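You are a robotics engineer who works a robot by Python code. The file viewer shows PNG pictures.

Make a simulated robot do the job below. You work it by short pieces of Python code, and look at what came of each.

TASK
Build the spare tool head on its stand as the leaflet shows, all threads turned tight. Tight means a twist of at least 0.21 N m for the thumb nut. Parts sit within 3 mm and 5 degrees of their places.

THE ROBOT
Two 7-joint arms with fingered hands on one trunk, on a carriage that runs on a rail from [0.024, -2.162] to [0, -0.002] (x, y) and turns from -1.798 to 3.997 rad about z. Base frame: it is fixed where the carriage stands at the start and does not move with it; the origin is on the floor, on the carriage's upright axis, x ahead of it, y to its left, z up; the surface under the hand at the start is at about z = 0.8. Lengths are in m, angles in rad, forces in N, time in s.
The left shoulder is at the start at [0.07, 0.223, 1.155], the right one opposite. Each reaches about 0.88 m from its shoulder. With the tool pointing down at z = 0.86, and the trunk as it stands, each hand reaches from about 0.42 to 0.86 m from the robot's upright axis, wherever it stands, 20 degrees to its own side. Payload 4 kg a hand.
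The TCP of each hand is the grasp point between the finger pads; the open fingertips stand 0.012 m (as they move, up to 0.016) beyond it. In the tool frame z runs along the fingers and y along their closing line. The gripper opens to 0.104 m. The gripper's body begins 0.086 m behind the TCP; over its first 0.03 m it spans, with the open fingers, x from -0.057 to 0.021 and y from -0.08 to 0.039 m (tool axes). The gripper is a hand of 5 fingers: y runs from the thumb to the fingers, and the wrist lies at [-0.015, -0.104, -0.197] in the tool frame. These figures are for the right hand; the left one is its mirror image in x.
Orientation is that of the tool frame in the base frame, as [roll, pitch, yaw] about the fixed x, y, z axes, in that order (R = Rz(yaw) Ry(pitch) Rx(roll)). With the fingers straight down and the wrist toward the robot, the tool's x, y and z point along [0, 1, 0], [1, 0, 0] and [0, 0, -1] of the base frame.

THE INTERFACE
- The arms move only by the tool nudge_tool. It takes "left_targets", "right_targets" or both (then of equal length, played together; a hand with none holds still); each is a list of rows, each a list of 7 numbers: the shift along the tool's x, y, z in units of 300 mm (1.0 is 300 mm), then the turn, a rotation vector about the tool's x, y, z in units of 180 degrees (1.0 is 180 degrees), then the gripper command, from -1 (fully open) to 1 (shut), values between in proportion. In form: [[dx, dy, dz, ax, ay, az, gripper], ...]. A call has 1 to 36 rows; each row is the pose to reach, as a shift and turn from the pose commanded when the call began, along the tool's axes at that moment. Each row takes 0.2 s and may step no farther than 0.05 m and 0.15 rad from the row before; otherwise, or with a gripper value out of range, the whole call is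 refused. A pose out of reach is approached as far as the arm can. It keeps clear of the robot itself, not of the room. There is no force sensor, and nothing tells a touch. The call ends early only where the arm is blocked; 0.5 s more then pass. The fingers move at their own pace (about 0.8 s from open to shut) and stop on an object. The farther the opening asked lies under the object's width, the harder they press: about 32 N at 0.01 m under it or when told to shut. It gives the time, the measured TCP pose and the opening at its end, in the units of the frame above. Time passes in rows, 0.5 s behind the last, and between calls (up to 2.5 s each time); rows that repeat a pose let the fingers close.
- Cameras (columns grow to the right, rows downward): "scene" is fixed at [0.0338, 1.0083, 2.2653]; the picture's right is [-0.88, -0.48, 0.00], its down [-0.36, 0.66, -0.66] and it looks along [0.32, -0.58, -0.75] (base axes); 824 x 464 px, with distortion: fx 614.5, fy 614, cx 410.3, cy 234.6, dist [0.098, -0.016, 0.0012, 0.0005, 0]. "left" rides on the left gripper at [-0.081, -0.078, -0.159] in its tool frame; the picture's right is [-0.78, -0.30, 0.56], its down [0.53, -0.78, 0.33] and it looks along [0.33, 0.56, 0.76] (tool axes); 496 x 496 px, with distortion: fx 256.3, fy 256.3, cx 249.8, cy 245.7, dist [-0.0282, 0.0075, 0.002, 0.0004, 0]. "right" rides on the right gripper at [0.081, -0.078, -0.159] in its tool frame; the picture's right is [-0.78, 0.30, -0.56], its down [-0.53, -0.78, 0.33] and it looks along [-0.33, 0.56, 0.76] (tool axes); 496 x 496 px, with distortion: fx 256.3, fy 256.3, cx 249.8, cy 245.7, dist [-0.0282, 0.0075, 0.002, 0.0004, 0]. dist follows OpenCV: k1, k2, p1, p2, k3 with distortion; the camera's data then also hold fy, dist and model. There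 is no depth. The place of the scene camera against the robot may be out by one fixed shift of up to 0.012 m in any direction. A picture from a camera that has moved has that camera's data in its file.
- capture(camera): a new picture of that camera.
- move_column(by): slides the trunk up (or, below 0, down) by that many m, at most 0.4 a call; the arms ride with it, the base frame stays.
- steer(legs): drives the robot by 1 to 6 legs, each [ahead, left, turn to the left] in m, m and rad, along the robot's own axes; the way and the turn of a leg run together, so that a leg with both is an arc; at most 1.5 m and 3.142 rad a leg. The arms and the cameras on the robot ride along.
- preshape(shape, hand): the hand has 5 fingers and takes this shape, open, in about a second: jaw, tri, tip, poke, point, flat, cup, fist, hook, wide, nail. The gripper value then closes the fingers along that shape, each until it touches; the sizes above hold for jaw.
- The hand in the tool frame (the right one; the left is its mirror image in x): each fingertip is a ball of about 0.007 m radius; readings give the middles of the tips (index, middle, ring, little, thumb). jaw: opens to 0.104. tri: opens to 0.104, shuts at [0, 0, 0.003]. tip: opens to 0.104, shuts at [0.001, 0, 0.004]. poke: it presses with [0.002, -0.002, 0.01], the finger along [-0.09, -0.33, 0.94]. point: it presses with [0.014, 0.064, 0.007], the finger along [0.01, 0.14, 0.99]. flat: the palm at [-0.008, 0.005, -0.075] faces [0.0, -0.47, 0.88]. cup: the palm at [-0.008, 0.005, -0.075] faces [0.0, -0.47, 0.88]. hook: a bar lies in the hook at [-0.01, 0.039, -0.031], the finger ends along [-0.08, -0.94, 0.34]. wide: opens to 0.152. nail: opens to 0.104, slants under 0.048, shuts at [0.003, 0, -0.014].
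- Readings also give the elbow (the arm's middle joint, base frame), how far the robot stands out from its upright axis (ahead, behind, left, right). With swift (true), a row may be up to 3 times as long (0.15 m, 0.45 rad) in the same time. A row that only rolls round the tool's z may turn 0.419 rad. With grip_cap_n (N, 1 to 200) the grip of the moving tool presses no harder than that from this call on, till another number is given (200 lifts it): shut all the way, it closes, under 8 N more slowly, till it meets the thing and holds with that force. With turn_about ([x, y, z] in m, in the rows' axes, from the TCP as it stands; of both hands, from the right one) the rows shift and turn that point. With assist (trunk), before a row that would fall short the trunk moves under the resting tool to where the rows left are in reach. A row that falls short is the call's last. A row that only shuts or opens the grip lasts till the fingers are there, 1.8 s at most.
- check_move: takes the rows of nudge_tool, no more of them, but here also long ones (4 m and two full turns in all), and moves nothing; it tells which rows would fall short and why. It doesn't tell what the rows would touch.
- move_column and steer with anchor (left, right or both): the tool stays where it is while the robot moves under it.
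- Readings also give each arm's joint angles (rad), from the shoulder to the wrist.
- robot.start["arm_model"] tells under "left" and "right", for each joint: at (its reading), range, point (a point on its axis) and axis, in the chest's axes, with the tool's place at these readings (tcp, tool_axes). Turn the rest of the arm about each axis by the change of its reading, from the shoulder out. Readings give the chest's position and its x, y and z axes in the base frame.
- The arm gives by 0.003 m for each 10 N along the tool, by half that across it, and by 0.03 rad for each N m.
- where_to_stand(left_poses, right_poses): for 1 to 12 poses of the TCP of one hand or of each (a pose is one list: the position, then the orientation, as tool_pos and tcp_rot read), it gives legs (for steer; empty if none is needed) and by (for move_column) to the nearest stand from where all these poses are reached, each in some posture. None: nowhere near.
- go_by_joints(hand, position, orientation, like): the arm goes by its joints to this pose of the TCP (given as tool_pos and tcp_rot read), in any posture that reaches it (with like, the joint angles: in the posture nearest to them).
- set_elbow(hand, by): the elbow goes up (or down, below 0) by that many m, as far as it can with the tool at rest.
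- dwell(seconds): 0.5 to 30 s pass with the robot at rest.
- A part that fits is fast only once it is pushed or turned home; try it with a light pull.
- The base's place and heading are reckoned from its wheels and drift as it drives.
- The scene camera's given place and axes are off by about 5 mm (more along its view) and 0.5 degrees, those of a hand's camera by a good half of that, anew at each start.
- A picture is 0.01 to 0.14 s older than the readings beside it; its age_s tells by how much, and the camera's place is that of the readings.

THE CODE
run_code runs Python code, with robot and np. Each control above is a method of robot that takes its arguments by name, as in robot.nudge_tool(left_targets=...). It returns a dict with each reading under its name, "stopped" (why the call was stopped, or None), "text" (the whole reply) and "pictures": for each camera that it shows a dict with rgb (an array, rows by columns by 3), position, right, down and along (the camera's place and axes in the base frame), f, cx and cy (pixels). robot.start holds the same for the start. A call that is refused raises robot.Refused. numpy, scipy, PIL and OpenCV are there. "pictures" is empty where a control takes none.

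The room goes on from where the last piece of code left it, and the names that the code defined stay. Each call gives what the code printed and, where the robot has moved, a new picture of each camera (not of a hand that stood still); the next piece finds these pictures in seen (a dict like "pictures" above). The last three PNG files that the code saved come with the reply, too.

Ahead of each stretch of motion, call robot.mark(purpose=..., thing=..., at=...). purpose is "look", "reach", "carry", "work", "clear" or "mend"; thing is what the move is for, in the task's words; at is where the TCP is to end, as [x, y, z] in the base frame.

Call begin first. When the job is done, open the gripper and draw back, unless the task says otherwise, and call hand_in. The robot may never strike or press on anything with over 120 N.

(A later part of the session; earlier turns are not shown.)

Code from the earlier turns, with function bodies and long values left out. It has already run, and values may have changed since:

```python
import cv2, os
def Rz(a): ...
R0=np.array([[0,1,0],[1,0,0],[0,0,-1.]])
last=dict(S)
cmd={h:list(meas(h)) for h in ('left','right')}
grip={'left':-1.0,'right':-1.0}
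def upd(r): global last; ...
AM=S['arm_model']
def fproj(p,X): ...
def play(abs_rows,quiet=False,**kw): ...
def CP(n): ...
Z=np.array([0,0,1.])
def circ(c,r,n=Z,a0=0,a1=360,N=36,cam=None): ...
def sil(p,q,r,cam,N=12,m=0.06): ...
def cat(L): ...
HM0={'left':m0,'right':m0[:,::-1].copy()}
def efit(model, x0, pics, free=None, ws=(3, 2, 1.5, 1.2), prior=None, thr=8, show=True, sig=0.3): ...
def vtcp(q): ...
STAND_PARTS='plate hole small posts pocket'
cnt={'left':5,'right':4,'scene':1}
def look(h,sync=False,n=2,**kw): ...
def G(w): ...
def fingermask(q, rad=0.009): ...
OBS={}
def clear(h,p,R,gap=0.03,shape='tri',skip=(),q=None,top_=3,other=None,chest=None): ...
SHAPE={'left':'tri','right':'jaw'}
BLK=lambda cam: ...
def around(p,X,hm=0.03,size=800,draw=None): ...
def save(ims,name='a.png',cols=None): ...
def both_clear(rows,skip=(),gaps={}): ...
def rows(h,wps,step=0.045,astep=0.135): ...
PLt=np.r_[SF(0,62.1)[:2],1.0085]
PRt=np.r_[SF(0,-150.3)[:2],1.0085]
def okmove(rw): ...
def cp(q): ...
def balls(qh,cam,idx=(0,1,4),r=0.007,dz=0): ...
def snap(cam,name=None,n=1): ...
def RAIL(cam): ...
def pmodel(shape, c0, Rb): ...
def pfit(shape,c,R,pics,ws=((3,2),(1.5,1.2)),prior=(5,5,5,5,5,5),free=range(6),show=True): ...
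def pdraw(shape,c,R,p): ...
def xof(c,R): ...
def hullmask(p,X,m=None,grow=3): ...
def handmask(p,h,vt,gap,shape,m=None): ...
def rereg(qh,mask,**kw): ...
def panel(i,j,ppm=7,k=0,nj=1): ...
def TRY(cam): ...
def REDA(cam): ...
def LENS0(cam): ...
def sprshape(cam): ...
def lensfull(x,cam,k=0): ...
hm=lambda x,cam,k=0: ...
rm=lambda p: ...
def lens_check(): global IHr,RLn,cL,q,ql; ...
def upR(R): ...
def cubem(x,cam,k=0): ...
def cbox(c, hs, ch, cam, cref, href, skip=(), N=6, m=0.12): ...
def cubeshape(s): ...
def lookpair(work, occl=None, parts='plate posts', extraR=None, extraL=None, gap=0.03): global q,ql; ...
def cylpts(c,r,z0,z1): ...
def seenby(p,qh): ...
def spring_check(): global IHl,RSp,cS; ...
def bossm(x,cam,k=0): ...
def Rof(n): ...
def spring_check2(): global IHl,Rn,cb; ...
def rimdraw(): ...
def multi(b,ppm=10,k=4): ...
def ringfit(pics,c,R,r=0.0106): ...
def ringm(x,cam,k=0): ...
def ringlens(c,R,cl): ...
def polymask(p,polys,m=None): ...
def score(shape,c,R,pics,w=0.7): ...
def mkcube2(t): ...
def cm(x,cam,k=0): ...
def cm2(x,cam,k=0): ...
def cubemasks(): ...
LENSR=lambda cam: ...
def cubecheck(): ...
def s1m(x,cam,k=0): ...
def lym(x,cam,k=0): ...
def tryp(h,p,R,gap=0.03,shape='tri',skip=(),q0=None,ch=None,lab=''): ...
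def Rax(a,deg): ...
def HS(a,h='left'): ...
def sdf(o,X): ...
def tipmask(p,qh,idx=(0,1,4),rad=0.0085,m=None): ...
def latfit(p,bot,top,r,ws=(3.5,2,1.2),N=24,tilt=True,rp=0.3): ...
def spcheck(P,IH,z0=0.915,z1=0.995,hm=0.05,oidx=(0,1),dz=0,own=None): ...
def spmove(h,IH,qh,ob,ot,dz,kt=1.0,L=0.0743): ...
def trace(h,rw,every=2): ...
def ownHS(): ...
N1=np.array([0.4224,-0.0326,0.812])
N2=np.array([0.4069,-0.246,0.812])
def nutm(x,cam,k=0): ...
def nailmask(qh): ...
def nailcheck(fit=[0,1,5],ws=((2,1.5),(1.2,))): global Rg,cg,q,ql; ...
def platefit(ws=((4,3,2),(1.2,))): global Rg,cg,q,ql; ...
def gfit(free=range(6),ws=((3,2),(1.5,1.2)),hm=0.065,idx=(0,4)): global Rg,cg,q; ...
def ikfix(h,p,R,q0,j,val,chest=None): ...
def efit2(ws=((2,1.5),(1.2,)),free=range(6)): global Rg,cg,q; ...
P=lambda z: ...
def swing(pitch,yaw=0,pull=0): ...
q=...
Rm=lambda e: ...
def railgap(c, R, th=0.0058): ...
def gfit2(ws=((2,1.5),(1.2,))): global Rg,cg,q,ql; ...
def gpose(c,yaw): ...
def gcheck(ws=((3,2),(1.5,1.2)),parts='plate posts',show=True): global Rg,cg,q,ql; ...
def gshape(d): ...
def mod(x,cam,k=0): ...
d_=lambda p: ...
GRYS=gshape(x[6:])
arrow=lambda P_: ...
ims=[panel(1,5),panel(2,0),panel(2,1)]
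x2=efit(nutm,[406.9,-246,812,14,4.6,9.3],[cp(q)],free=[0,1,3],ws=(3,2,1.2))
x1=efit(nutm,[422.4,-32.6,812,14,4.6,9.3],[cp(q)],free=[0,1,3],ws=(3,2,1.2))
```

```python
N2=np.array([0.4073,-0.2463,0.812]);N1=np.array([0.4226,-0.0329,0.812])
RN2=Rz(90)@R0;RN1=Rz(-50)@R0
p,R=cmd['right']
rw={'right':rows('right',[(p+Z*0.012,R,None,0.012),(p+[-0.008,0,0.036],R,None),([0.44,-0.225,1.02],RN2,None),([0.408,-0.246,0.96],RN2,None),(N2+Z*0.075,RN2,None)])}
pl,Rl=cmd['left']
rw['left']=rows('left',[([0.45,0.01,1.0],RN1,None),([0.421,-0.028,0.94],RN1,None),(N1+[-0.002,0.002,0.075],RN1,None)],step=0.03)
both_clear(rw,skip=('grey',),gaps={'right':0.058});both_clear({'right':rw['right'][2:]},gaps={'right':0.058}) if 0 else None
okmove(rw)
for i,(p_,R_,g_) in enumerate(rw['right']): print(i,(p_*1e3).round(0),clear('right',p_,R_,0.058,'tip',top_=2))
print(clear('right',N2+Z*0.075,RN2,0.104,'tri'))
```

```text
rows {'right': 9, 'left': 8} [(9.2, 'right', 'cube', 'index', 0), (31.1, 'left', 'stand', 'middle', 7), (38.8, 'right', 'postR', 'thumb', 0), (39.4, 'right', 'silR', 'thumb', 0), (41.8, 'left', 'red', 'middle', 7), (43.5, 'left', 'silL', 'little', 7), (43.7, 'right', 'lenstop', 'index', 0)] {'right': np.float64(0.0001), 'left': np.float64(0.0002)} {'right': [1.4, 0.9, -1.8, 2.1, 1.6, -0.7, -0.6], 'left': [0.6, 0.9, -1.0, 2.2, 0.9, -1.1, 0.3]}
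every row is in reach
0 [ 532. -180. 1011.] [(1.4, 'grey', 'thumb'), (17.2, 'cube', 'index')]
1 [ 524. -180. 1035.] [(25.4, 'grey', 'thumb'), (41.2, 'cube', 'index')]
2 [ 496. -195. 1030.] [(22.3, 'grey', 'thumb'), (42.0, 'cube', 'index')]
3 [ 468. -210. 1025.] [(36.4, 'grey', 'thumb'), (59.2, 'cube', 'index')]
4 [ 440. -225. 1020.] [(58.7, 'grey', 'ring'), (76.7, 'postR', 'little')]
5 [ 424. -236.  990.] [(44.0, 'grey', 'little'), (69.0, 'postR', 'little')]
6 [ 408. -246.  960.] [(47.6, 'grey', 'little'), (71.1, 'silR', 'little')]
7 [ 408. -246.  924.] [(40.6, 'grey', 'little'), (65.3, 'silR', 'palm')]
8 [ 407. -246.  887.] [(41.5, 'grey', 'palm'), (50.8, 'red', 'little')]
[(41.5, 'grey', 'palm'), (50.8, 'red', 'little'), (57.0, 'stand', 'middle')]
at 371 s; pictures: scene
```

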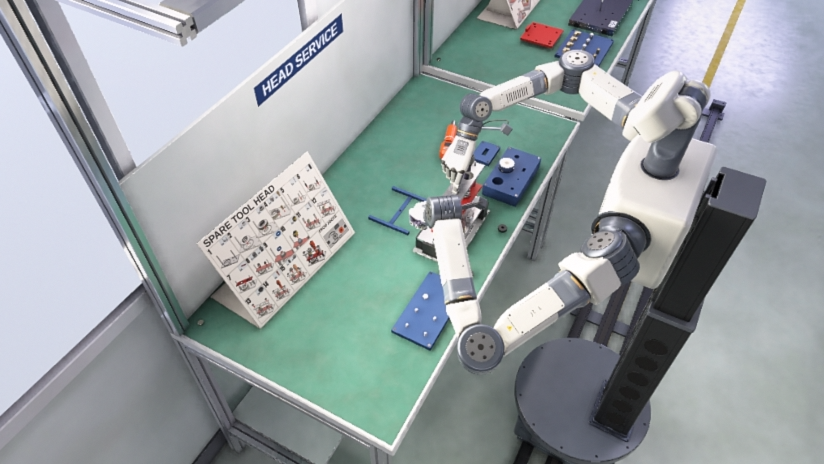

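```python
robot.mark(purpose='reach',thing='thumb nuts',at=N2.tolist())
play(rw)
upd(robot.preshape(shape='tri',hand='right'));SHAPE['right']='tri';grip['right']=-1
rw={'right':rows('right',[(N2+Z*0.055,RN2,G(0.07)),(N2+Z*0.035,RN2,G(0.045)),(N2+Z*0.018,RN2,G(0.041))]),'left':rows('left',[(N1+[-0.002,0.001,0.055],RN1,G(0.038)),(N1+[-0.002,0,0.035],RN1,G(0.038)),(N1+[-0.002,0,0.018],RN1,G(0.038))])}
both_clear(rw)
play(rw)
def nutlook(h,N_,free=(0,1)):
    a=look(h,parts=STAND_PARTS,extra=[BLK,TRY,REDA])
    x=efit(nutm,[*(N_*1e3),14.05,4.6,9.3],[fingermask(cp(a))],free=free,ws=(4,3,2,1.2))
    v,Rv=a['vt'];print(h,'nut in tool',(Rv.T@(x[:3]/1e3-v)*1e3).round(1),'tips',(a['tips'][[0,1,4]]*1e3).round(1).tolist())
    return a,x,around(a,N_,0.04,800,draw=[cat(nutm(x,a['position']))[0],(balls(a,a['position'],(0,1,4)),(0,255,255))])
q,x2,i2=nutlook('right',N2);ql,x1,i1=nutlook('left',N1);save([i1,i2],'a.png')
```

```text
right pos [ 0.4037 -0.2491  0.885 ] err mm [-3.6 -2.8 -2. ] rot err deg [0.09 0.29 0.25] gap 0.06 t 373.1
left pos [ 0.4199 -0.0326  0.885 ] err mm [-0.7 -1.7 -2. ] rot err deg [ 0.06 -0.02 -0.25] gap 0.0418 t 373.1
rows {'right': 3, 'left': 3} [(9.0, 'left', 'nut1', 'middle', 2), (9.8, 'right', 'nut2', 'thumb', 2), (12.2, 'left', 'stand', 'middle', 2), (17.5, 'left', 'table', 'index', 2), (17.5, 'right', 'table', 'index', 2), (21.4, 'left', 'tray', 'thumb', 2), (21.9, 'right', 'stand', 'little', 2)] {'right': np.float64(0.0001), 'left': np.float64(0.0001)} {'right': [1.3, 0.9, -1.8, 2.0, 1.6, -0.6, -0.6], 'left': [0.5, 0.9, -1.0, 2.1, 0.8, -1.0, 0.2]}
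right pos [ 0.4058 -0.2491  0.8296] err mm [-1.5 -2.8 -0.4] rot err deg [0.09 0.17 0.25] gap 0.0423 t 375.9
left pos [ 0.4186 -0.0339  0.828 ] err mm [-2. -1. -2.] rot err deg [ 0.06 -0.02 -0.25] gap 0.0388 t 375.9
r161 reg: leaf 1 edges 165 med px 0.34 d mm [ 1.7  2.2 -0.8] sd [0.29 0.15 0.21]
  vis tcp [ 408.  -246.7  829.6] vis-cmd [ 0.7 -0.4 -0.4] [0.07 0.17 0.16]
fit [ 407.41 -244.42  812.     14.05    4.6     9.3 ] 
 sd [0.08 0.08 0.   0.   0.   0.  ] n [47] med px 0.14
right nut in tool [ 0.5  2.2 17.6] tips [[9.3, 27.1, 3.6], [-9.1, 27.1, 3.9], [-0.3, -28.5, 2.7]]
l142 reg: leaf 0 edges 240 med px 0.33 d mm [-1.  -0.   1.4] sd [0.14 0.15 0.16]
  vis tcp [418.9 -31.7 828.6] vis-cmd [-1.7  1.2 -1.4] [ 0.17  0.01 -0.22]
fit [422.66 -32.95 812.    14.05   4.6    9.3 ] 
 sd [0.08 0.08 0.   0.   0.   0.  ] n [46] med px 0.17
left nut in tool [ 2.   3.4 16.6] tips [[-9.0, 26.4, 3.8], [9.4, 25.4, 2.8], [-0.5, -26.4, 3.5]]
at 376 s; pictures: scene, right, left, a.png
```

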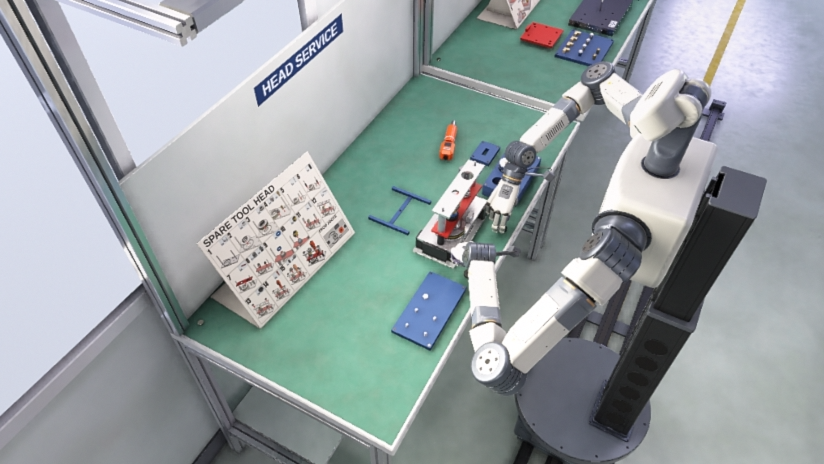

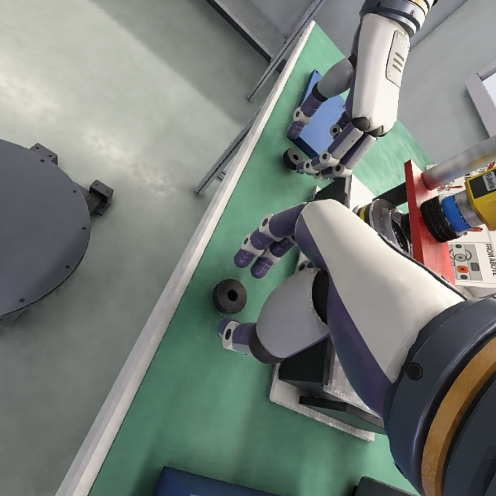

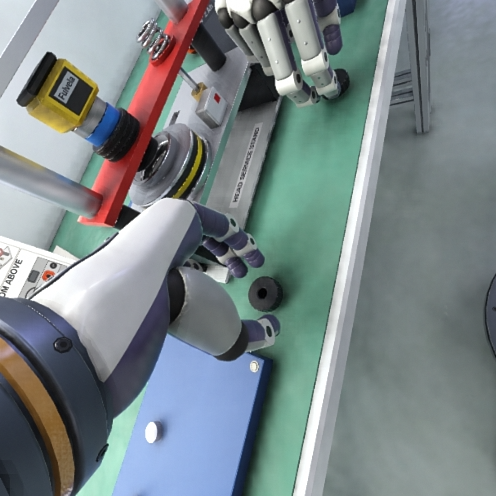

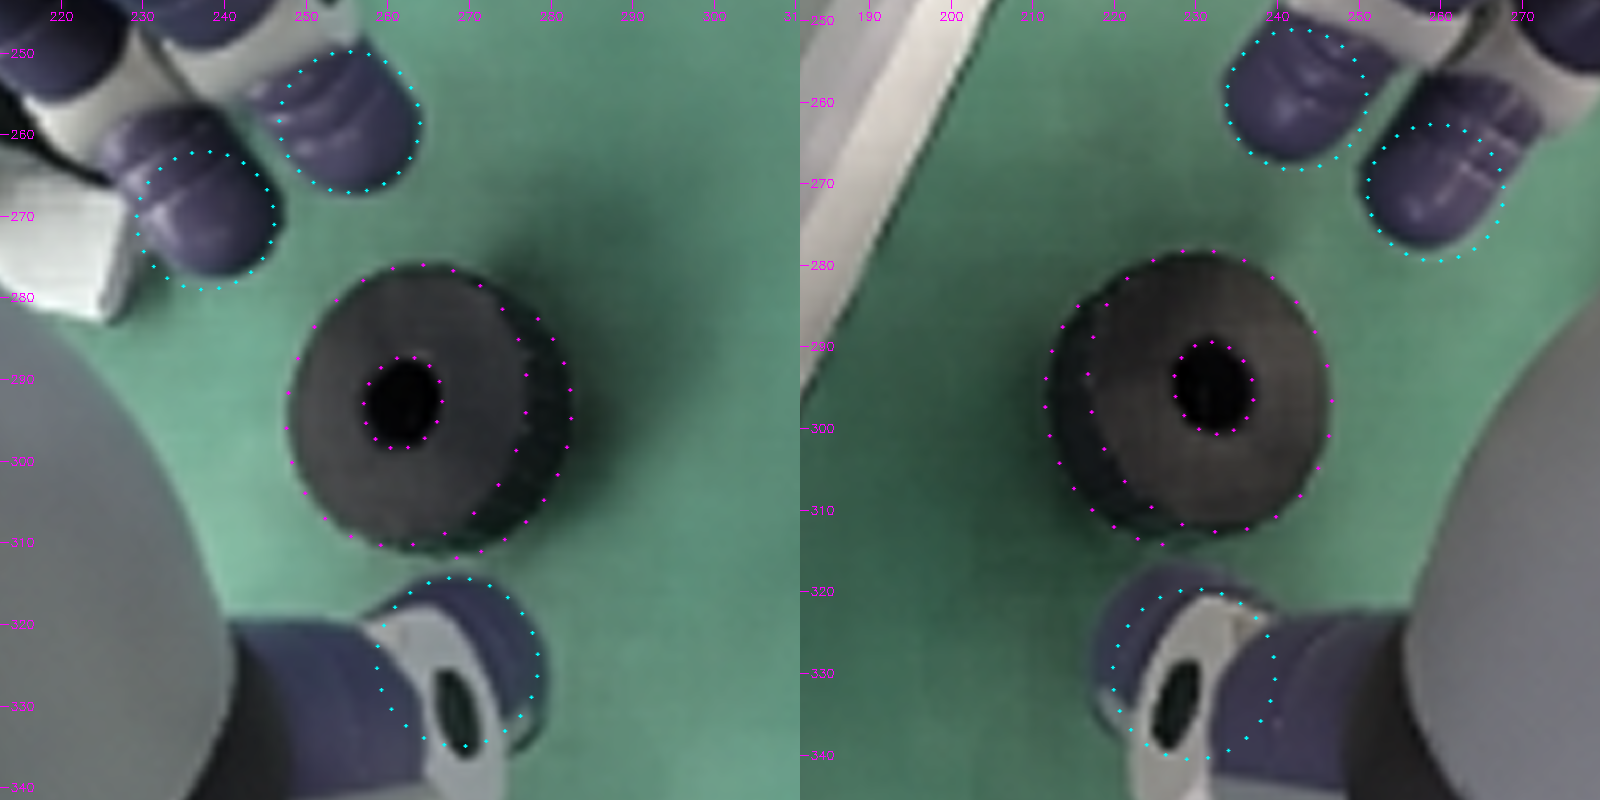

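```python
rw={}
for h,a,x in(('right',q,x2),('left',ql,x1)):
    v,Rv=a['vt'];p,R=cmd[h];tgt=x[:3]/1e3-Rv@[0,0.0005,0.0007];p1=p+(tgt-v)
    rw[h]=rows(h,[(p1+Z*0.009,R,None),(p1+Z*0.003,R,None),(p1,R,None)])
both_clear(rw,skip=('nut1','nut2','table'))
play(rw)
q,x2,i2=nutlook('right',x2[:3]/1e3);ql,x1,i1=nutlook('left',x1[:3]/1e3);save([i1,i2],'a.png')
```

```text
rows {'right': 3, 'left': 3} [(7.4, 'left', 'stand', 'middle', 0), (16.3, 'left', 'tray', 'thumb', 2), (18.9, 'right', 'stand', 'little', 1), (22.0, 'left', 'red', 'little', 0), (25.8, 'right', 'sensor', 'little', 2), (39.0, 'left', 'spL', 'little', 0), (42.2, 'right', 'red', 'palm', 0)] {'right': np.float64(0.0001), 'left': 0} {'right': [1.3, 0.8, -1.9, 1.9, 1.6, -0.6, -0.6], 'left': [0.5, 0.9, -1.0, 2.1, 0.8, -0.9, 0.2]}
right pos [ 0.4066 -0.2483  0.8136] err mm [-0.1 -3.8  0.5] rot err deg [-0.03  0.17  0.25] gap 0.0423 t 377.0
left pos [ 0.4221 -0.0338  0.8135] err mm [-1.9 -0.  -0.6] rot err deg [ 0.06 -0.02 -0.25] gap 0.0388 t 377.0
r162 reg: leaf 0 edges 169 med px 0.36 d mm [ 1.6  2.4 -1.3] sd [0.31 0.2  0.19]
  vis tcp [ 407.1 -245.8  812.6] vis-cmd [ 0.4 -1.3 -0.5] [0.03 0.14 0.19]
fit [ 407.34 -245.7   812.     14.05    4.6     9.3 ] 
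 sd [0.08 0.1  0.   0.   0.   0.  ] n [47] med px 0.16
right nut in tool [-0.2  0.1  0.6] tips [[8.6, 28.3, 4.5], [-9.0, 27.8, 3.9], [0.4, -29.1, 3.7]]
l143 reg: leaf 0 edges 230 med px 0.35 d mm [0.2 0.3 0. ] sd [0.14 0.15 0.16]
  vis tcp [423.1 -32.9 813.4] vis-cmd [-0.9  0.8 -0.7] [ 0.1   0.   -0.25]
fit [422.63 -33.29 812.    14.05   4.6    9.3 ] 
 sd [0.08 0.09 0.   0.   0.   0.  ] n [41] med px 0.17
left nut in tool [-0.6 -0.1  1.4] tips [[-9.0, 26.4, 3.8], [9.4, 25.4, 2.8], [-0.5, -26.4, 3.5]]
at 377 s; pictures: scene, right, left, a.png
```

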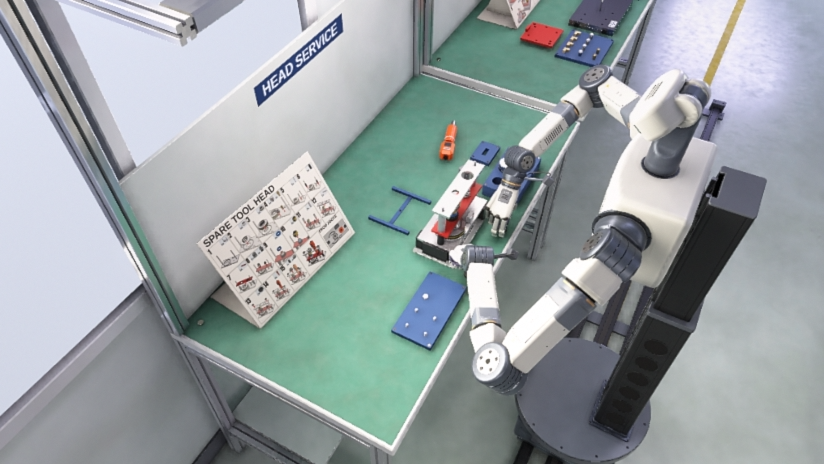

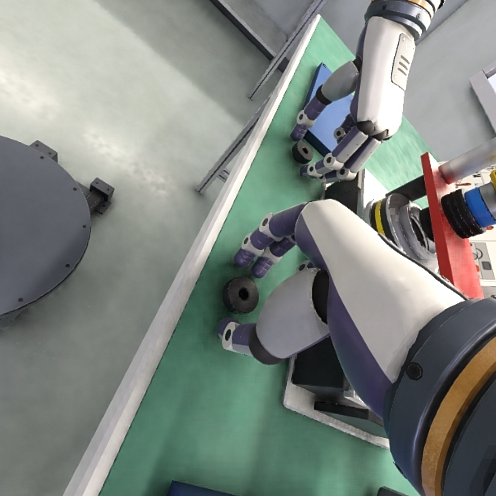

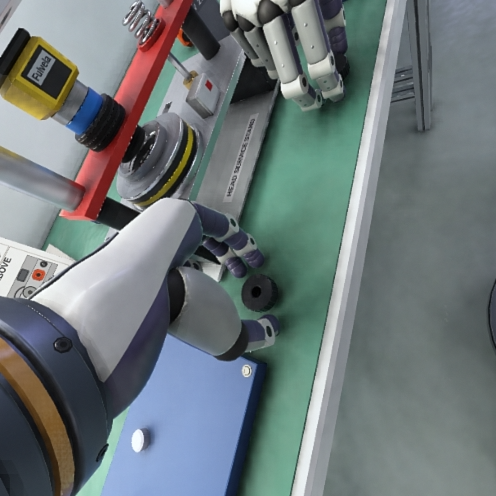

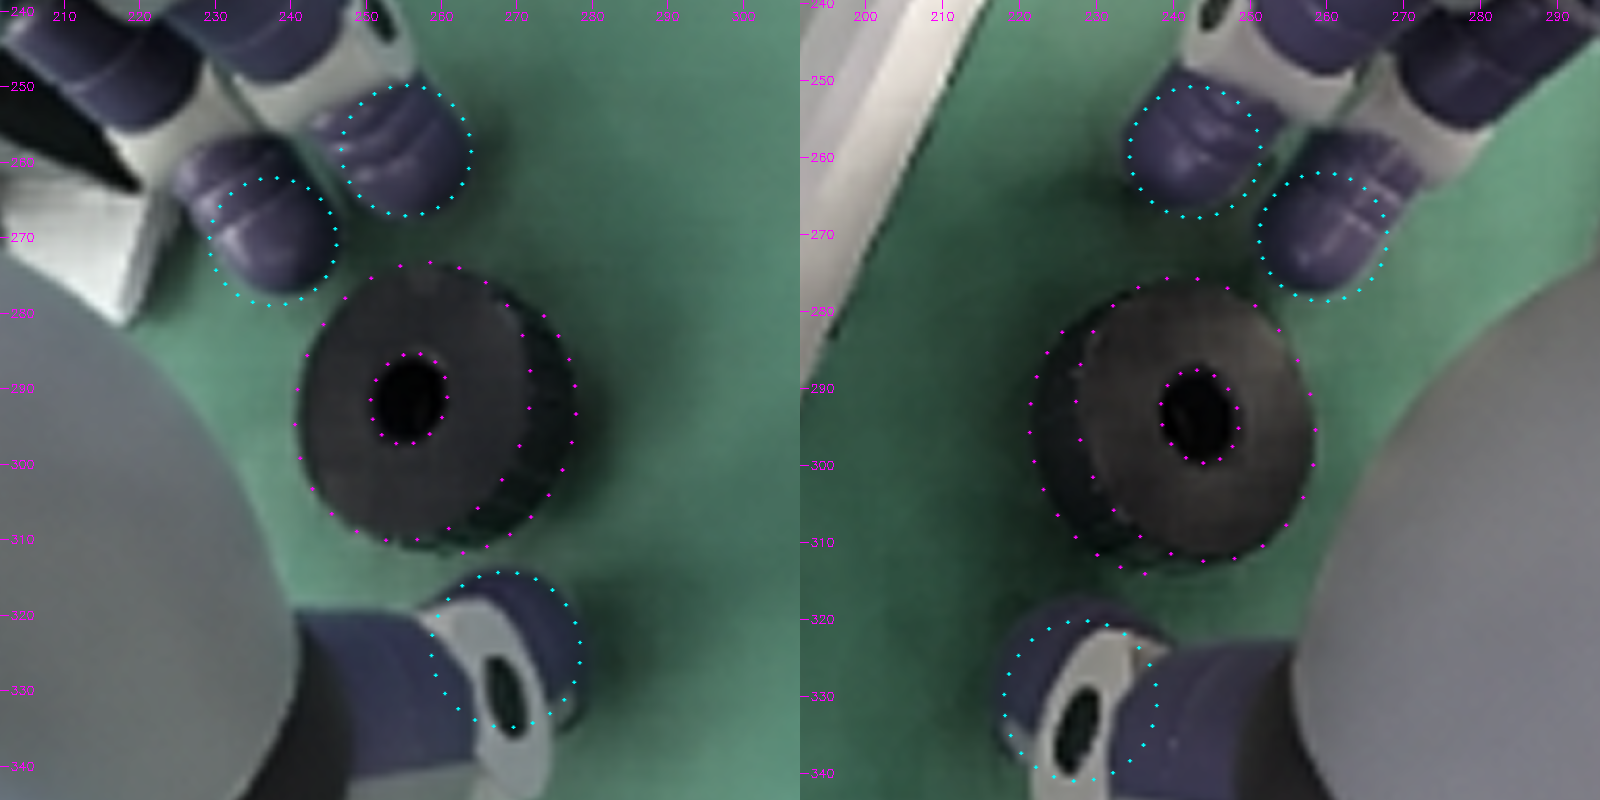

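```python
pr,Rr=cmd['right'];pl,Rl=cmd['left'];pl=pl-Z*0.0007
play({'right':[(pr,Rr,G(0.03))],'left':[(pl,Rl,G(0.03))]},grip_cap_n=14,quiet=True)
play({'right':[(pr,Rr,1.0)],'left':[(pl,Rl,1.0)]},grip_cap_n=14)
robot.mark(purpose='carry',thing='thumb nuts',at=[PRt[0],PRt[1],1.02])
play({'right':rows('right',[(pr+Z*0.008,Rr,None),(pr+[-0.002,0,0.03],Rr,None)]),'left':rows('left',[(pl+Z*0.008,Rl,None),(pl+[-0.003,0.002,0.03],Rl,None)])})
def NUTS(cl):
    L=[circ(np.zeros(3),0.01405,Z,N=28),circ(np.zeros(3),0.0046,Z,N=16)] if cl[2]>0 else []
    L.append(circ(-Z*0.0093,0.01405,Z,a0=-75,a1=75,N=14,cam=cl))
    return L
def nutin(a,c,R=np.eye(3),free=range(5),prior=(3,3,2,3,3,3),ws=((3,2),(1.5,1.2))):
    c,R=pfit(NUTS,c,R,[fingermask(cp(a))],free=free,prior=prior,ws=ws);v,Rv=a['vt']
    print(a['name'],'nut in tool',(Rv.T@(c-v)*1e3).round(1),'axis in tool',np.degrees(Rv.T@R[:,2])[:2].round(1),'tips',(a['tips'][[0,1,4]]*1e3).round(1).tolist())
    return c,R,around(a,c,0.03,800,draw=[pdraw(NUTS,c,R,a),(balls(a,a['position'],(0,1,4)),(0,255,255))])
q=look('right',parts=STAND_PARTS,extra=[BLK,TRY,REDA]);ql=look('left',parts=STAND_PARTS,extra=[BLK,TRY,REDA])
cnR,RnR,i2=nutin(q,q['vt'][0]-Z*0.0006);cnL,RnL,i1=nutin(ql,ql['vt'][0]-Z*0.0006);save([i1,i2],'a.png')
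```

```text
right pos [ 0.4066 -0.2481  0.8139] err mm [-0.1 -3.6  0.8] rot err deg [0.09 0.17 0.25] gap 0.019 t 379.6
left pos [ 0.4241 -0.0346  0.8119] err mm [ 0.1 -0.8 -1.5] rot err deg [ 0.06 -0.02 -0.25] gap 0.0214 t 379.6
right pos [ 0.4037 -0.2461  0.8432] err mm [-1.  -1.6  0.1] rot err deg [ 0.09 -0.06  0.36] gap 0.019 t 380.5
left pos [ 0.4217 -0.0318  0.8418] err mm [ 0.7 -0.  -1.6] rot err deg [-0.03 -0.1  -0.25] gap 0.0213 t 380.5
r163 reg: leaf 0 edges 165 med px 0.22 d mm [ 3.1  2.2 -0.6] sd [0.25 0.15 0.21]
  vis tcp [ 404.1 -244.1  842.4] vis-cmd [-0.7  0.4 -0.7] [0.1  0.03 0.27]
l144 reg: leaf 0 edges 236 med px 0.33 d mm [-0.7  1.6  0.8] sd [0.16 0.18 0.19]
  vis tcp [420.7 -30.4 842.4] vis-cmd [-0.4  1.3 -1. ] [ 0.13 -0.14 -0.16]
fit [ 404.89 -241.5   839.82    0.07    0.45    0.  ] 
 sd [0.35 0.36 0.76 1.46 0.98 0.  ] n [37] med px 0.18
r163 nut in tool [-0.8  2.6  2.5] axis in tool [-0.8  2.3] tips [[8.0, 17.0, 3.7], [-8.8, 17.7, 4.1], [-0.1, -18.7, 2.9]]
fit [422.08 -33.06 839.97  -0.34  -0.04   0.  ] 
 sd [0.49 0.11 0.76 1.58 1.24 0.  ] n [34] med px 0.16
l144 nut in tool [-0.6  2.9  2.4] axis in tool [ 0.8 -0.3] tips [[-8.0, 18.5, 4.2], [8.1, 15.5, 2.8], [0.8, -18.2, 3.1]]
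at 380 s; pictures: scene, right, left, a.png
```

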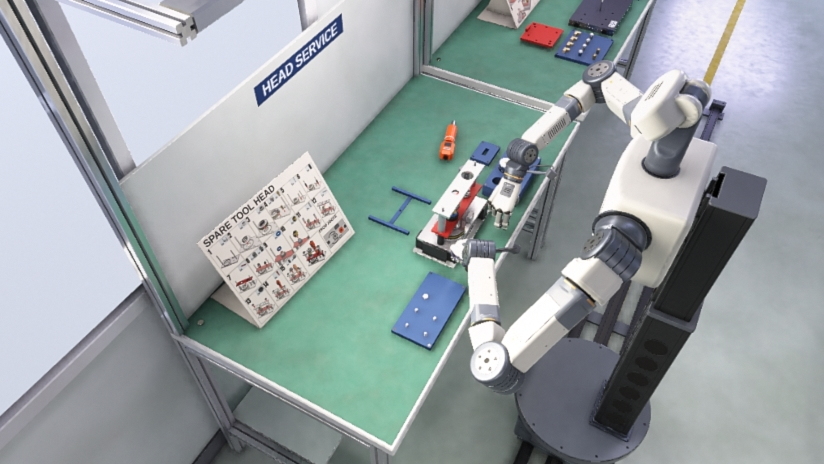

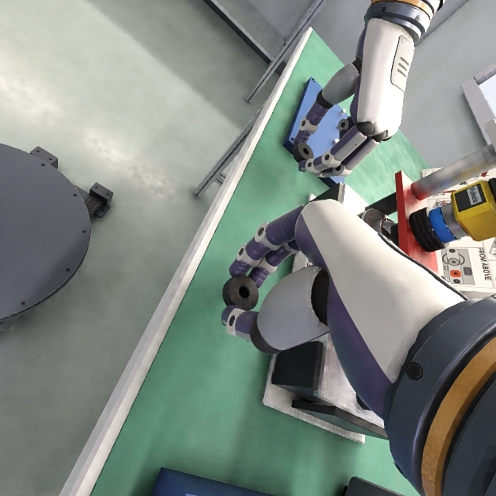

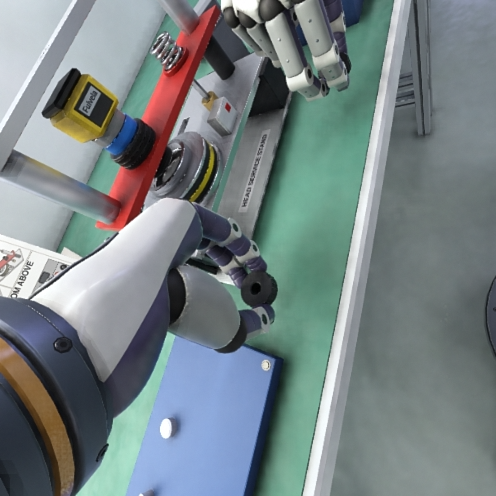

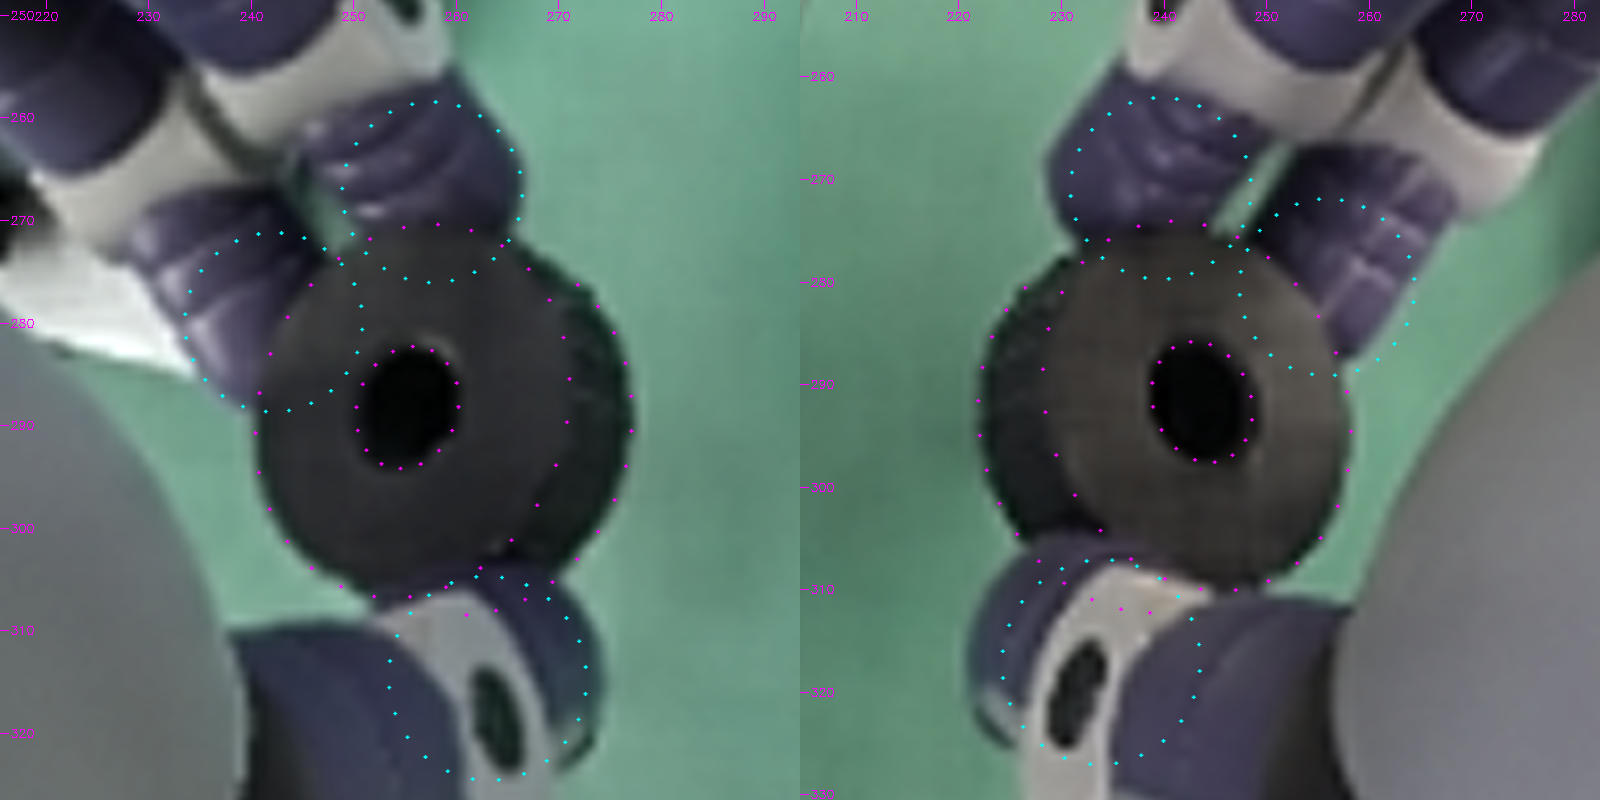

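```python
OBS.pop('nut1');OBS.pop('nut2')
IHn={'right':(np.array([-0.0004,0.002,0.0016]),None),'left':(np.array([-0.0008,0.0022,0.0018]),None)}
RR_,RL_=Rz(90)@R0,Rz(-55)@R0
tR=np.r_[PRt[:2],1.029]-RR_@IHn['right'][0];tL=np.r_[PLt[:2],1.029]-RL_@IHn['left'][0]
rw={'right':rows('right',[([0.408,-0.25,0.93],RR_,None),([0.425,-0.258,1.0],RR_,None),([0.47,-0.268,1.04],RR_,None),(tR+[-0.012,0,0.01],RR_,None),(tR,RR_,None)]),
    'left':rows('left',[([0.42,-0.026,0.93],RN1,None),([0.432,-0.026,1.0],RL_,None),([0.472,-0.04,1.04],RL_,None),(tL+[-0.012,0.003,0.01],RL_,None),(tL,RL_,None)])}
both_clear(rw,gaps={'right':0.022,'left':0.022});okmove(rw)
```

```text
rows {'right': 9, 'left': 9} [(13.1, 'right', 'postR', 'middle', 8), (13.2, 'left', 'postL', 'index', 8), (21.9, 'right', 'grey', 'index', 8), (22.1, 'left', 'grey', 'index', 8), (25.4, 'left', 'stand', 'middle', 0), (29.3, 'right', 'silR', 'middle', 8), (29.4, 'left', 'silL', 'index', 8)] {'right': np.float64(0.0001), 'left': np.float64(0.0001)} {'right': [1.6, 0.8, -1.6, 1.7, 2.1, -1.1, -0.8], 'left': [1.1, 0.7, -0.9, 1.9, 1.2, -1.4, 0.1]}
every row is in reach
at 380 s; pictures: scene
```

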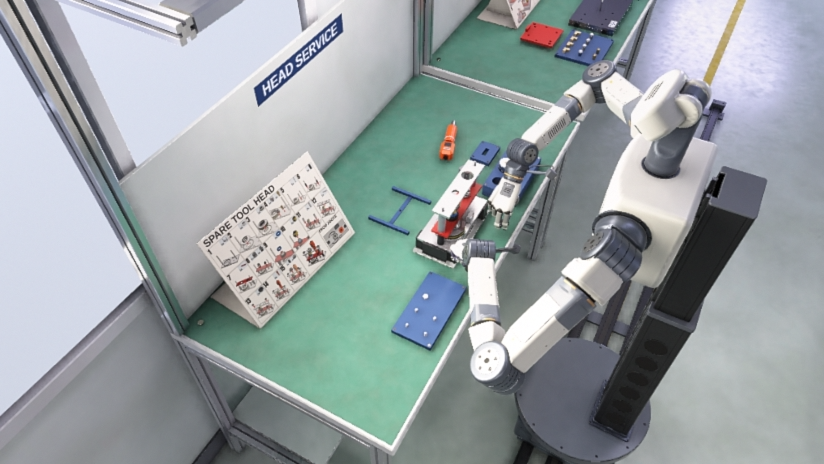

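```python
tR=tR+Z*0.003;tL=tL+Z*0.003
rw={'right':rows('right',[([0.408,-0.25,0.93],RR_,None),([0.425,-0.258,1.0],RR_,None),([0.47,-0.268,1.04],RR_,None),(tR+[-0.012,0,0.008],RR_,None),(tR,RR_,None)]),
    'left':rows('left',[([0.42,-0.026,0.93],RN1,None),([0.432,-0.026,1.0],RL_,None),([0.472,-0.04,1.04],RL_,None),(tL+[-0.012,0.003,0.008],RL_,None),(tL,RL_,None)])}
play(rw)
CG,RG=np.array([0.5334,-0.1681,0.9952]),Rz(0.6)
def GRY2(cam): return pmodel(GRYS,CG,RG)(np.r_[CG*1e3,0,0,0],cam)
def pair(extra=None,occl=(),parts='plate',n=3,sr=0.1):
    global q,ql
    o={}
    for h in('right','left'):
        cnt[h]+=1;n_=h[0]+str(cnt[h]);snap(h,n_,n);a=CP(n_);a['name']=n_;a['vt']=vtcp(a);o[h]=a
    for h in('right','left'):
        oh='left' if h=='right' else 'right';a=o[h]
        m=handmask(a,oh,o[oh]['vt'],last[oh+'_finger_gap']+0.004,SHAPE[oh],fingermask(cp(a))['mask'])
        for X in occl: m=hullmask(a,X,m)
        o[h]=rereg(a,m,parts=parts,extra=extra or [GRY2,RAIL,BLK],sr=sr)
    q,ql=o['right'],o['left']
pair(occl=[cylpts(PRt,0.016,1.016,1.034),cylpts(PLt,0.016,1.016,1.034)])
cn={h:a['vt'][0]+a['vt'][1]@IHn[h][0] for h,a in(('right',q),('left',ql))}
def nview(hm=0.035,sz=490):
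    ims=[]
    for h,P_ in(('right',PRt),('left',PLt)):
        for a in(q,ql): ims.append(around(a,P_+Z*0.004,hm,sz,draw=[pdraw(NUTS,cn[h],np.eye(3),a),(cat([circ(P_,0.0032,Z,N=10)]+sil(P_,P_-[0,0,0.013],0.0036,a['position'],6))[0],(0,255,255)),(cat(GRY2(a['position']))[0],(255,255,0))]))
    save(ims[:2],'a.png');save(ims[2:],'b.png')
nview(0.035,900)
```

```text
right pos [ 0.5329 -0.2792  1.0335] err mm [-0.6 -2.5 -0.1] rot err deg [0.09 0.23 0.19] gap 0.0189 t 382.8
left pos [ 0.5307 -0.0619  1.0317] err mm [-0.6 -1.9 -2.1] rot err deg [-0.05  0.03 -0.12] gap 0.021 t 382.8
r164 reg: leaf 27 edges 244 med px 0.22 d mm [ 1.9 -0.4 -1.8] sd [0.12 0.14 0.14]
  vis tcp [ 536.4 -278.1 1032.5] vis-cmd [ 2.9 -1.3 -1.1] [0.27 0.33 0.27]
l145 reg: leaf 1 edges 370 med px 0.27 d mm [0.4 0.  0.6] sd [0.13 0.13 0.15]
  vis tcp [ 531.1  -59.1 1032.7] vis-cmd [-0.2  1.  -1.1] [ 0.07  0.21 -0.08]
at 383 s; pictures: scene, right, left, a.png, b.png
```

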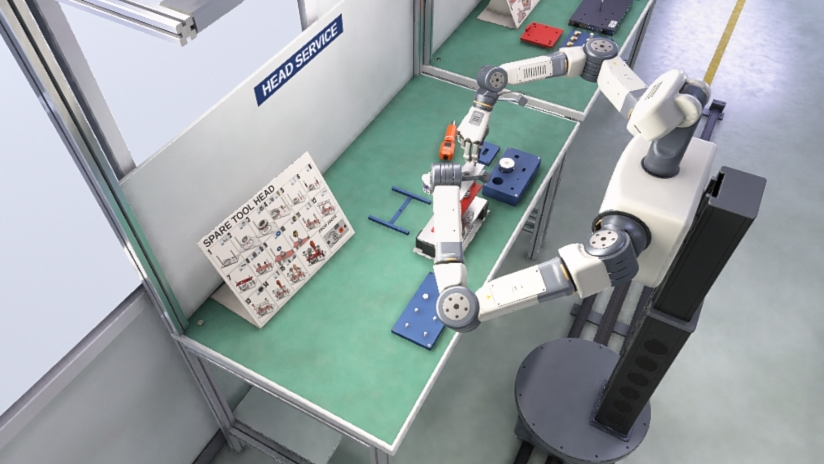

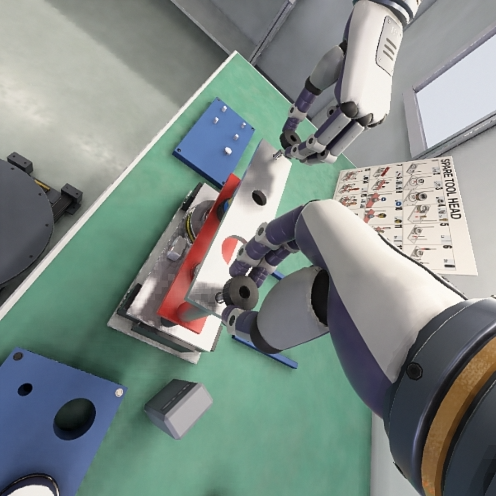

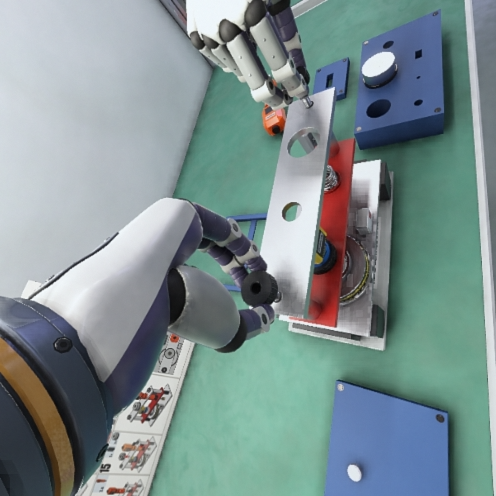

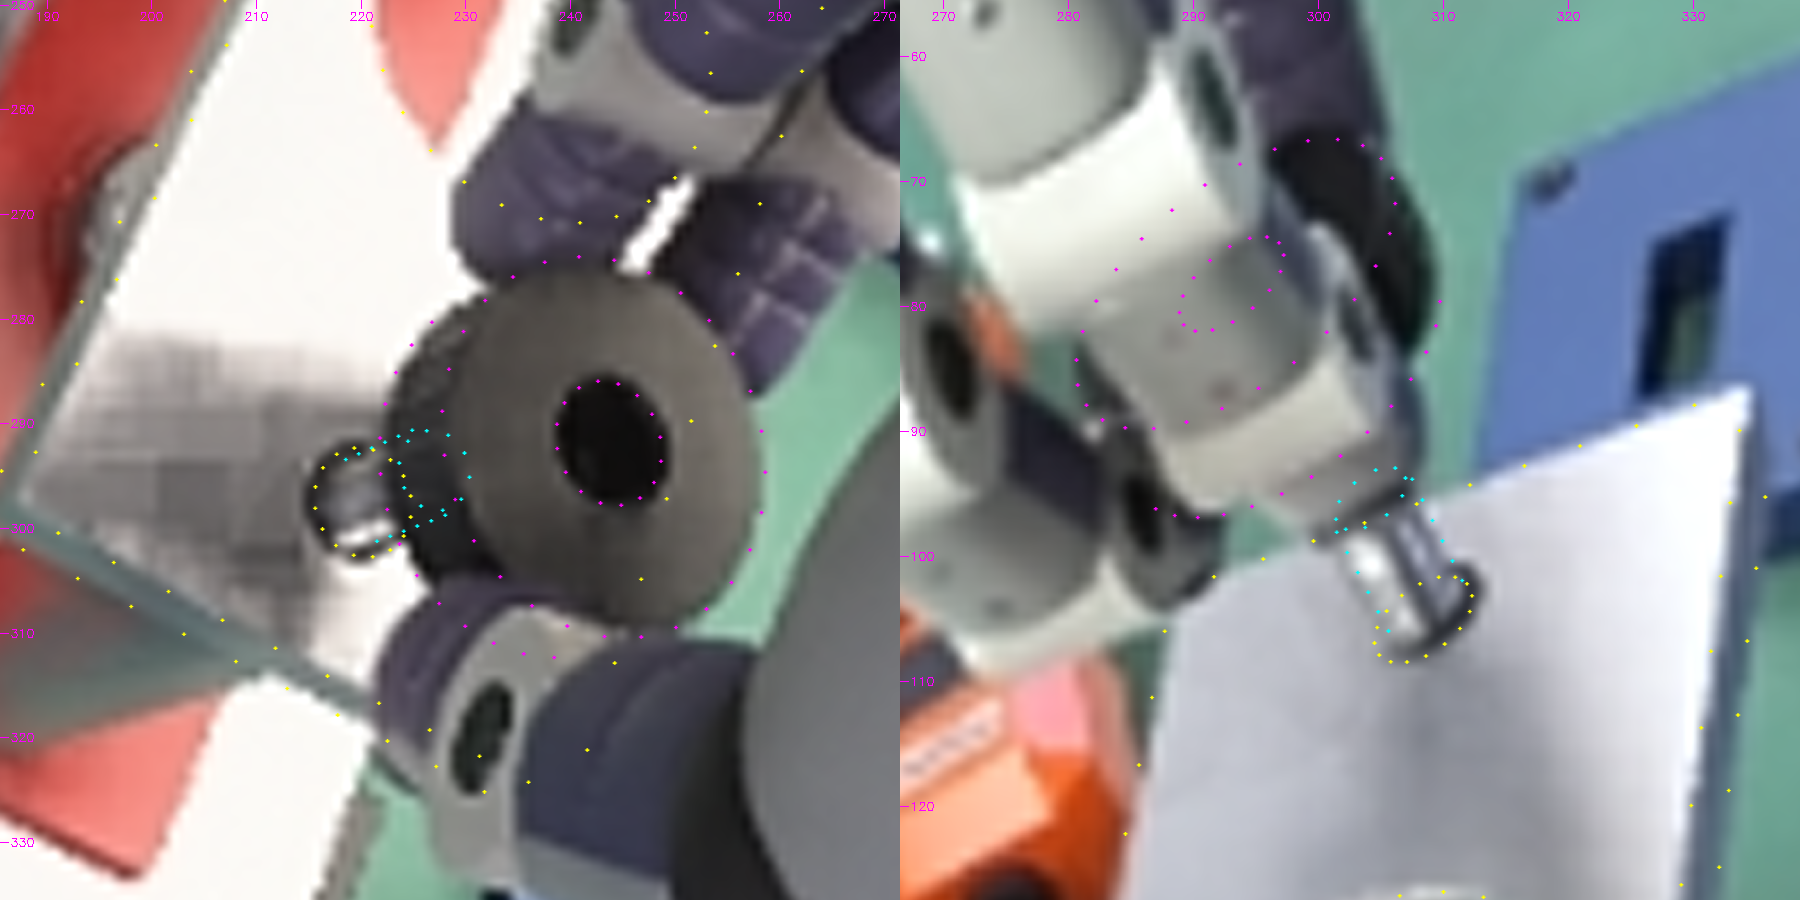

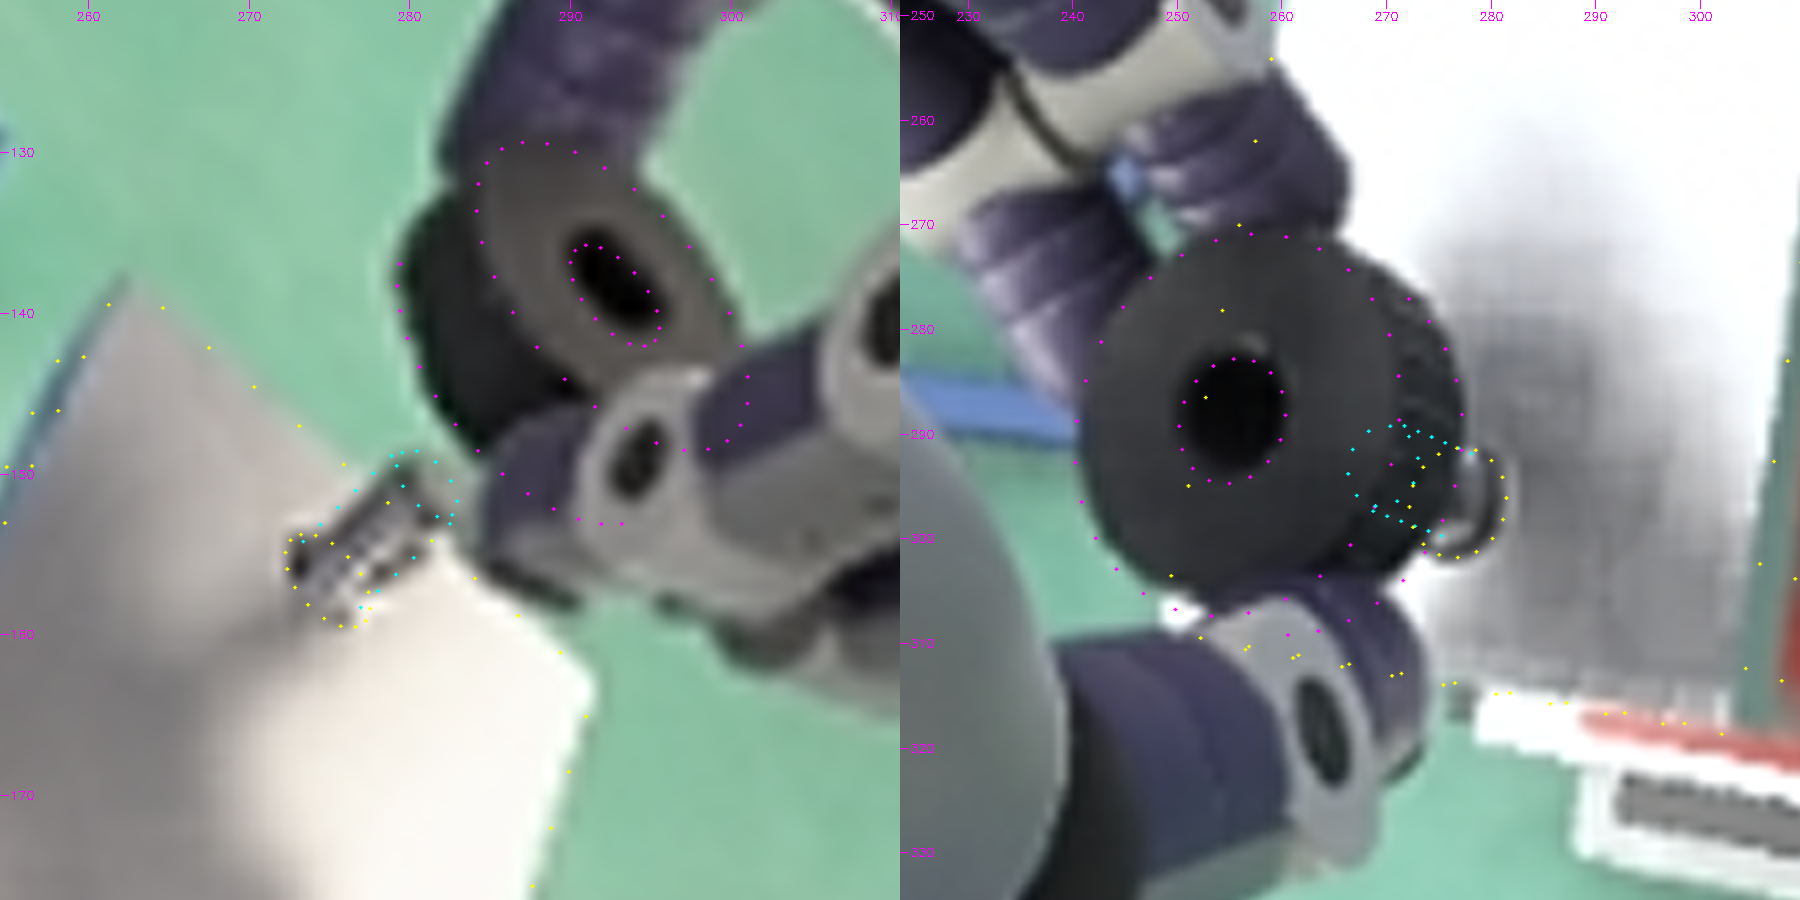

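```python
def fmask(p,qh,m=None,grow=1.0):
    # the three gripping fingers of the hand that took qh, as seen in picture p
    m=HM0[p['hand']].copy() if m is None else m.copy();v,Rv=qh['vt']
    for i in(0,1,4):
        t=qh['tips'][i];s_=np.sign(t[1])
        ch=[(0,0.003,0.0078),(0.002,-0.004,0.0085),(0.006,-0.012,0.0095),(0.011,-0.022,0.0105),(0.016,-0.034,0.0115)] if i<4 else [(0,0.002,0.0088),(0.003,-0.006,0.0095),(0.008,-0.014,0.011),(0.012,-0.024,0.0125),(0.016,-0.036,0.015)]
        for dy,dz,rad in ch:
            X=v+Rv@(t+[0,s_*dy,dz]);uv=fproj(p,X[None])[0];d_=np.linalg.norm(X-p['position'])
            # only where the finger is nearer to the camera than the nut
            if d_<np.linalg.norm(v+Rv@[0,0.002,0.006]-p['position'])+0.002: cv2.circle(m,(int(round(uv[0]*4)),int(round(uv[1]*4))),int(rad*grow*270/d_*4),1,-1,shift=2)
    return m
def localreg(a,P_,occ):
    # shift of the camera across its ray so that the plate's end and the hole fit near post P_
    e=P_-a['position'];e/=np.linalg.norm(e);u1=np.cross(e,Z);u1/=np.linalg.norm(u1);u2=np.cross(u1,e)
    W,Tn=cat(GRY2(a['position']));k=(np.linalg.norm(W[:,:2]-P_[:2],axis=1)<0.06)&(W[:,2]>0.993);W,Tn=W[k],Tn[k]
    b=cp(a);b['mask']=occ
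    x=efit(lambda x,cam,k=0:[(W+(x[0]*u1+x[1]*u2)/1e3,Tn)],[0,0],[b],ws=(2,1.5,1.2),prior=(1,1),show=False)
    o=cp(a);o['position']=a['position']-(x[0]*u1+x[1]*u2)/1e3;print('  local',a['name'],x.round(2));return o
def nutpost(h,ws=((2,1.5),(1.2,)),both=True,free=range(3),zprior=2):
    own,oth=(q,ql) if h=='right' else (ql,q);P_=PRt if h=='right' else PLt
    c0=own['vt'][0]+own['vt'][1]@IHn[h][0];pics=[]
    for a in((own,oth) if both else (own,)):
        m=fmask(a,own,fingermask(cp(a))['mask'] if a is not own else HM0[h])
        occ=hullmask(a,cylpts(c0,0.0145,c0[2]-0.012,c0[2]),fmask(a,own,fingermask(cp(a))['mask'],1.15),1)
        if a is not own: occ=handmask(a,h,own['vt'],0.024,'tri',occ)
        b=localreg(a,P_,occ);b['mask']=m;pics.append(b)
    c,R=pfit(NUTS,c0,np.eye(3),pics,free=free,prior=(3,3,zprior,2,2,2),ws=ws);v,Rv=own['vt'];v=v+(pics[0]['position']-own['position'])
    print(h,'nut top - post top',((c-P_)*1e3).round(2),'in tool',(Rv.T@(c-v)*1e3).round(1),'tilt',np.degrees(R[:2,2]).round(1),'tips',(own['tips'][[0,1,4]]*1e3).round(1).tolist())
    ims=[around(a,P_+Z*0.004,0.033,490,draw=[pdraw(NUTS,c,R,a),(cat([circ(P_,0.0032,Z,N=10)]+sil(P_,P_-[0,0,0.013],0.0036,a['position'],6))[0],(0,255,255)),(cat(GRY2(a['position']))[0],(255,255,0))]) for a in pics]
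    return c,R,Rv.T@(c-v),ims
cR,RnR,ihR,imR=nutpost('right');cL,RnL,ihL,imL=nutpost('left');save(imR+imL,'a.png')
```

```text
local r164 [-0.36  0.29]
  local l145 [ 0.42 -0.14]
fit [ 536.65 -276.7  1031.51    0.      0.      0.  ] 
 sd [0.09 0.1  0.15 0.   0.   0.  ] n [44, 15] med px 0.32
right nut top - post top [ 2.72 -1.97 23.01] in tool [-0.2  1.8  0.8] tilt [0. 0.] tips [[9.0, 16.1, 3.5], [-8.1, 17.1, 4.8], [-0.4, -18.3, 3.1]]
  local l145 [0.43 0.43]
  local r164 [-0.11  0.29]
fit [ 530.93  -61.55 1031.56    0.      0.      0.  ] 
 sd [0.09 0.08 0.1  0.   0.   0.  ] n [44, 40] med px 0.17
left nut top - post top [-1.06  0.78 23.06] in tool [-1.6  2.4  0.9] tilt [0. 0.] tips [[-8.0, 18.5, 4.2], [8.0, 16.2, 2.3], [1.6, -17.5, 4.1]]
at 383 s; pictures: a.png
```

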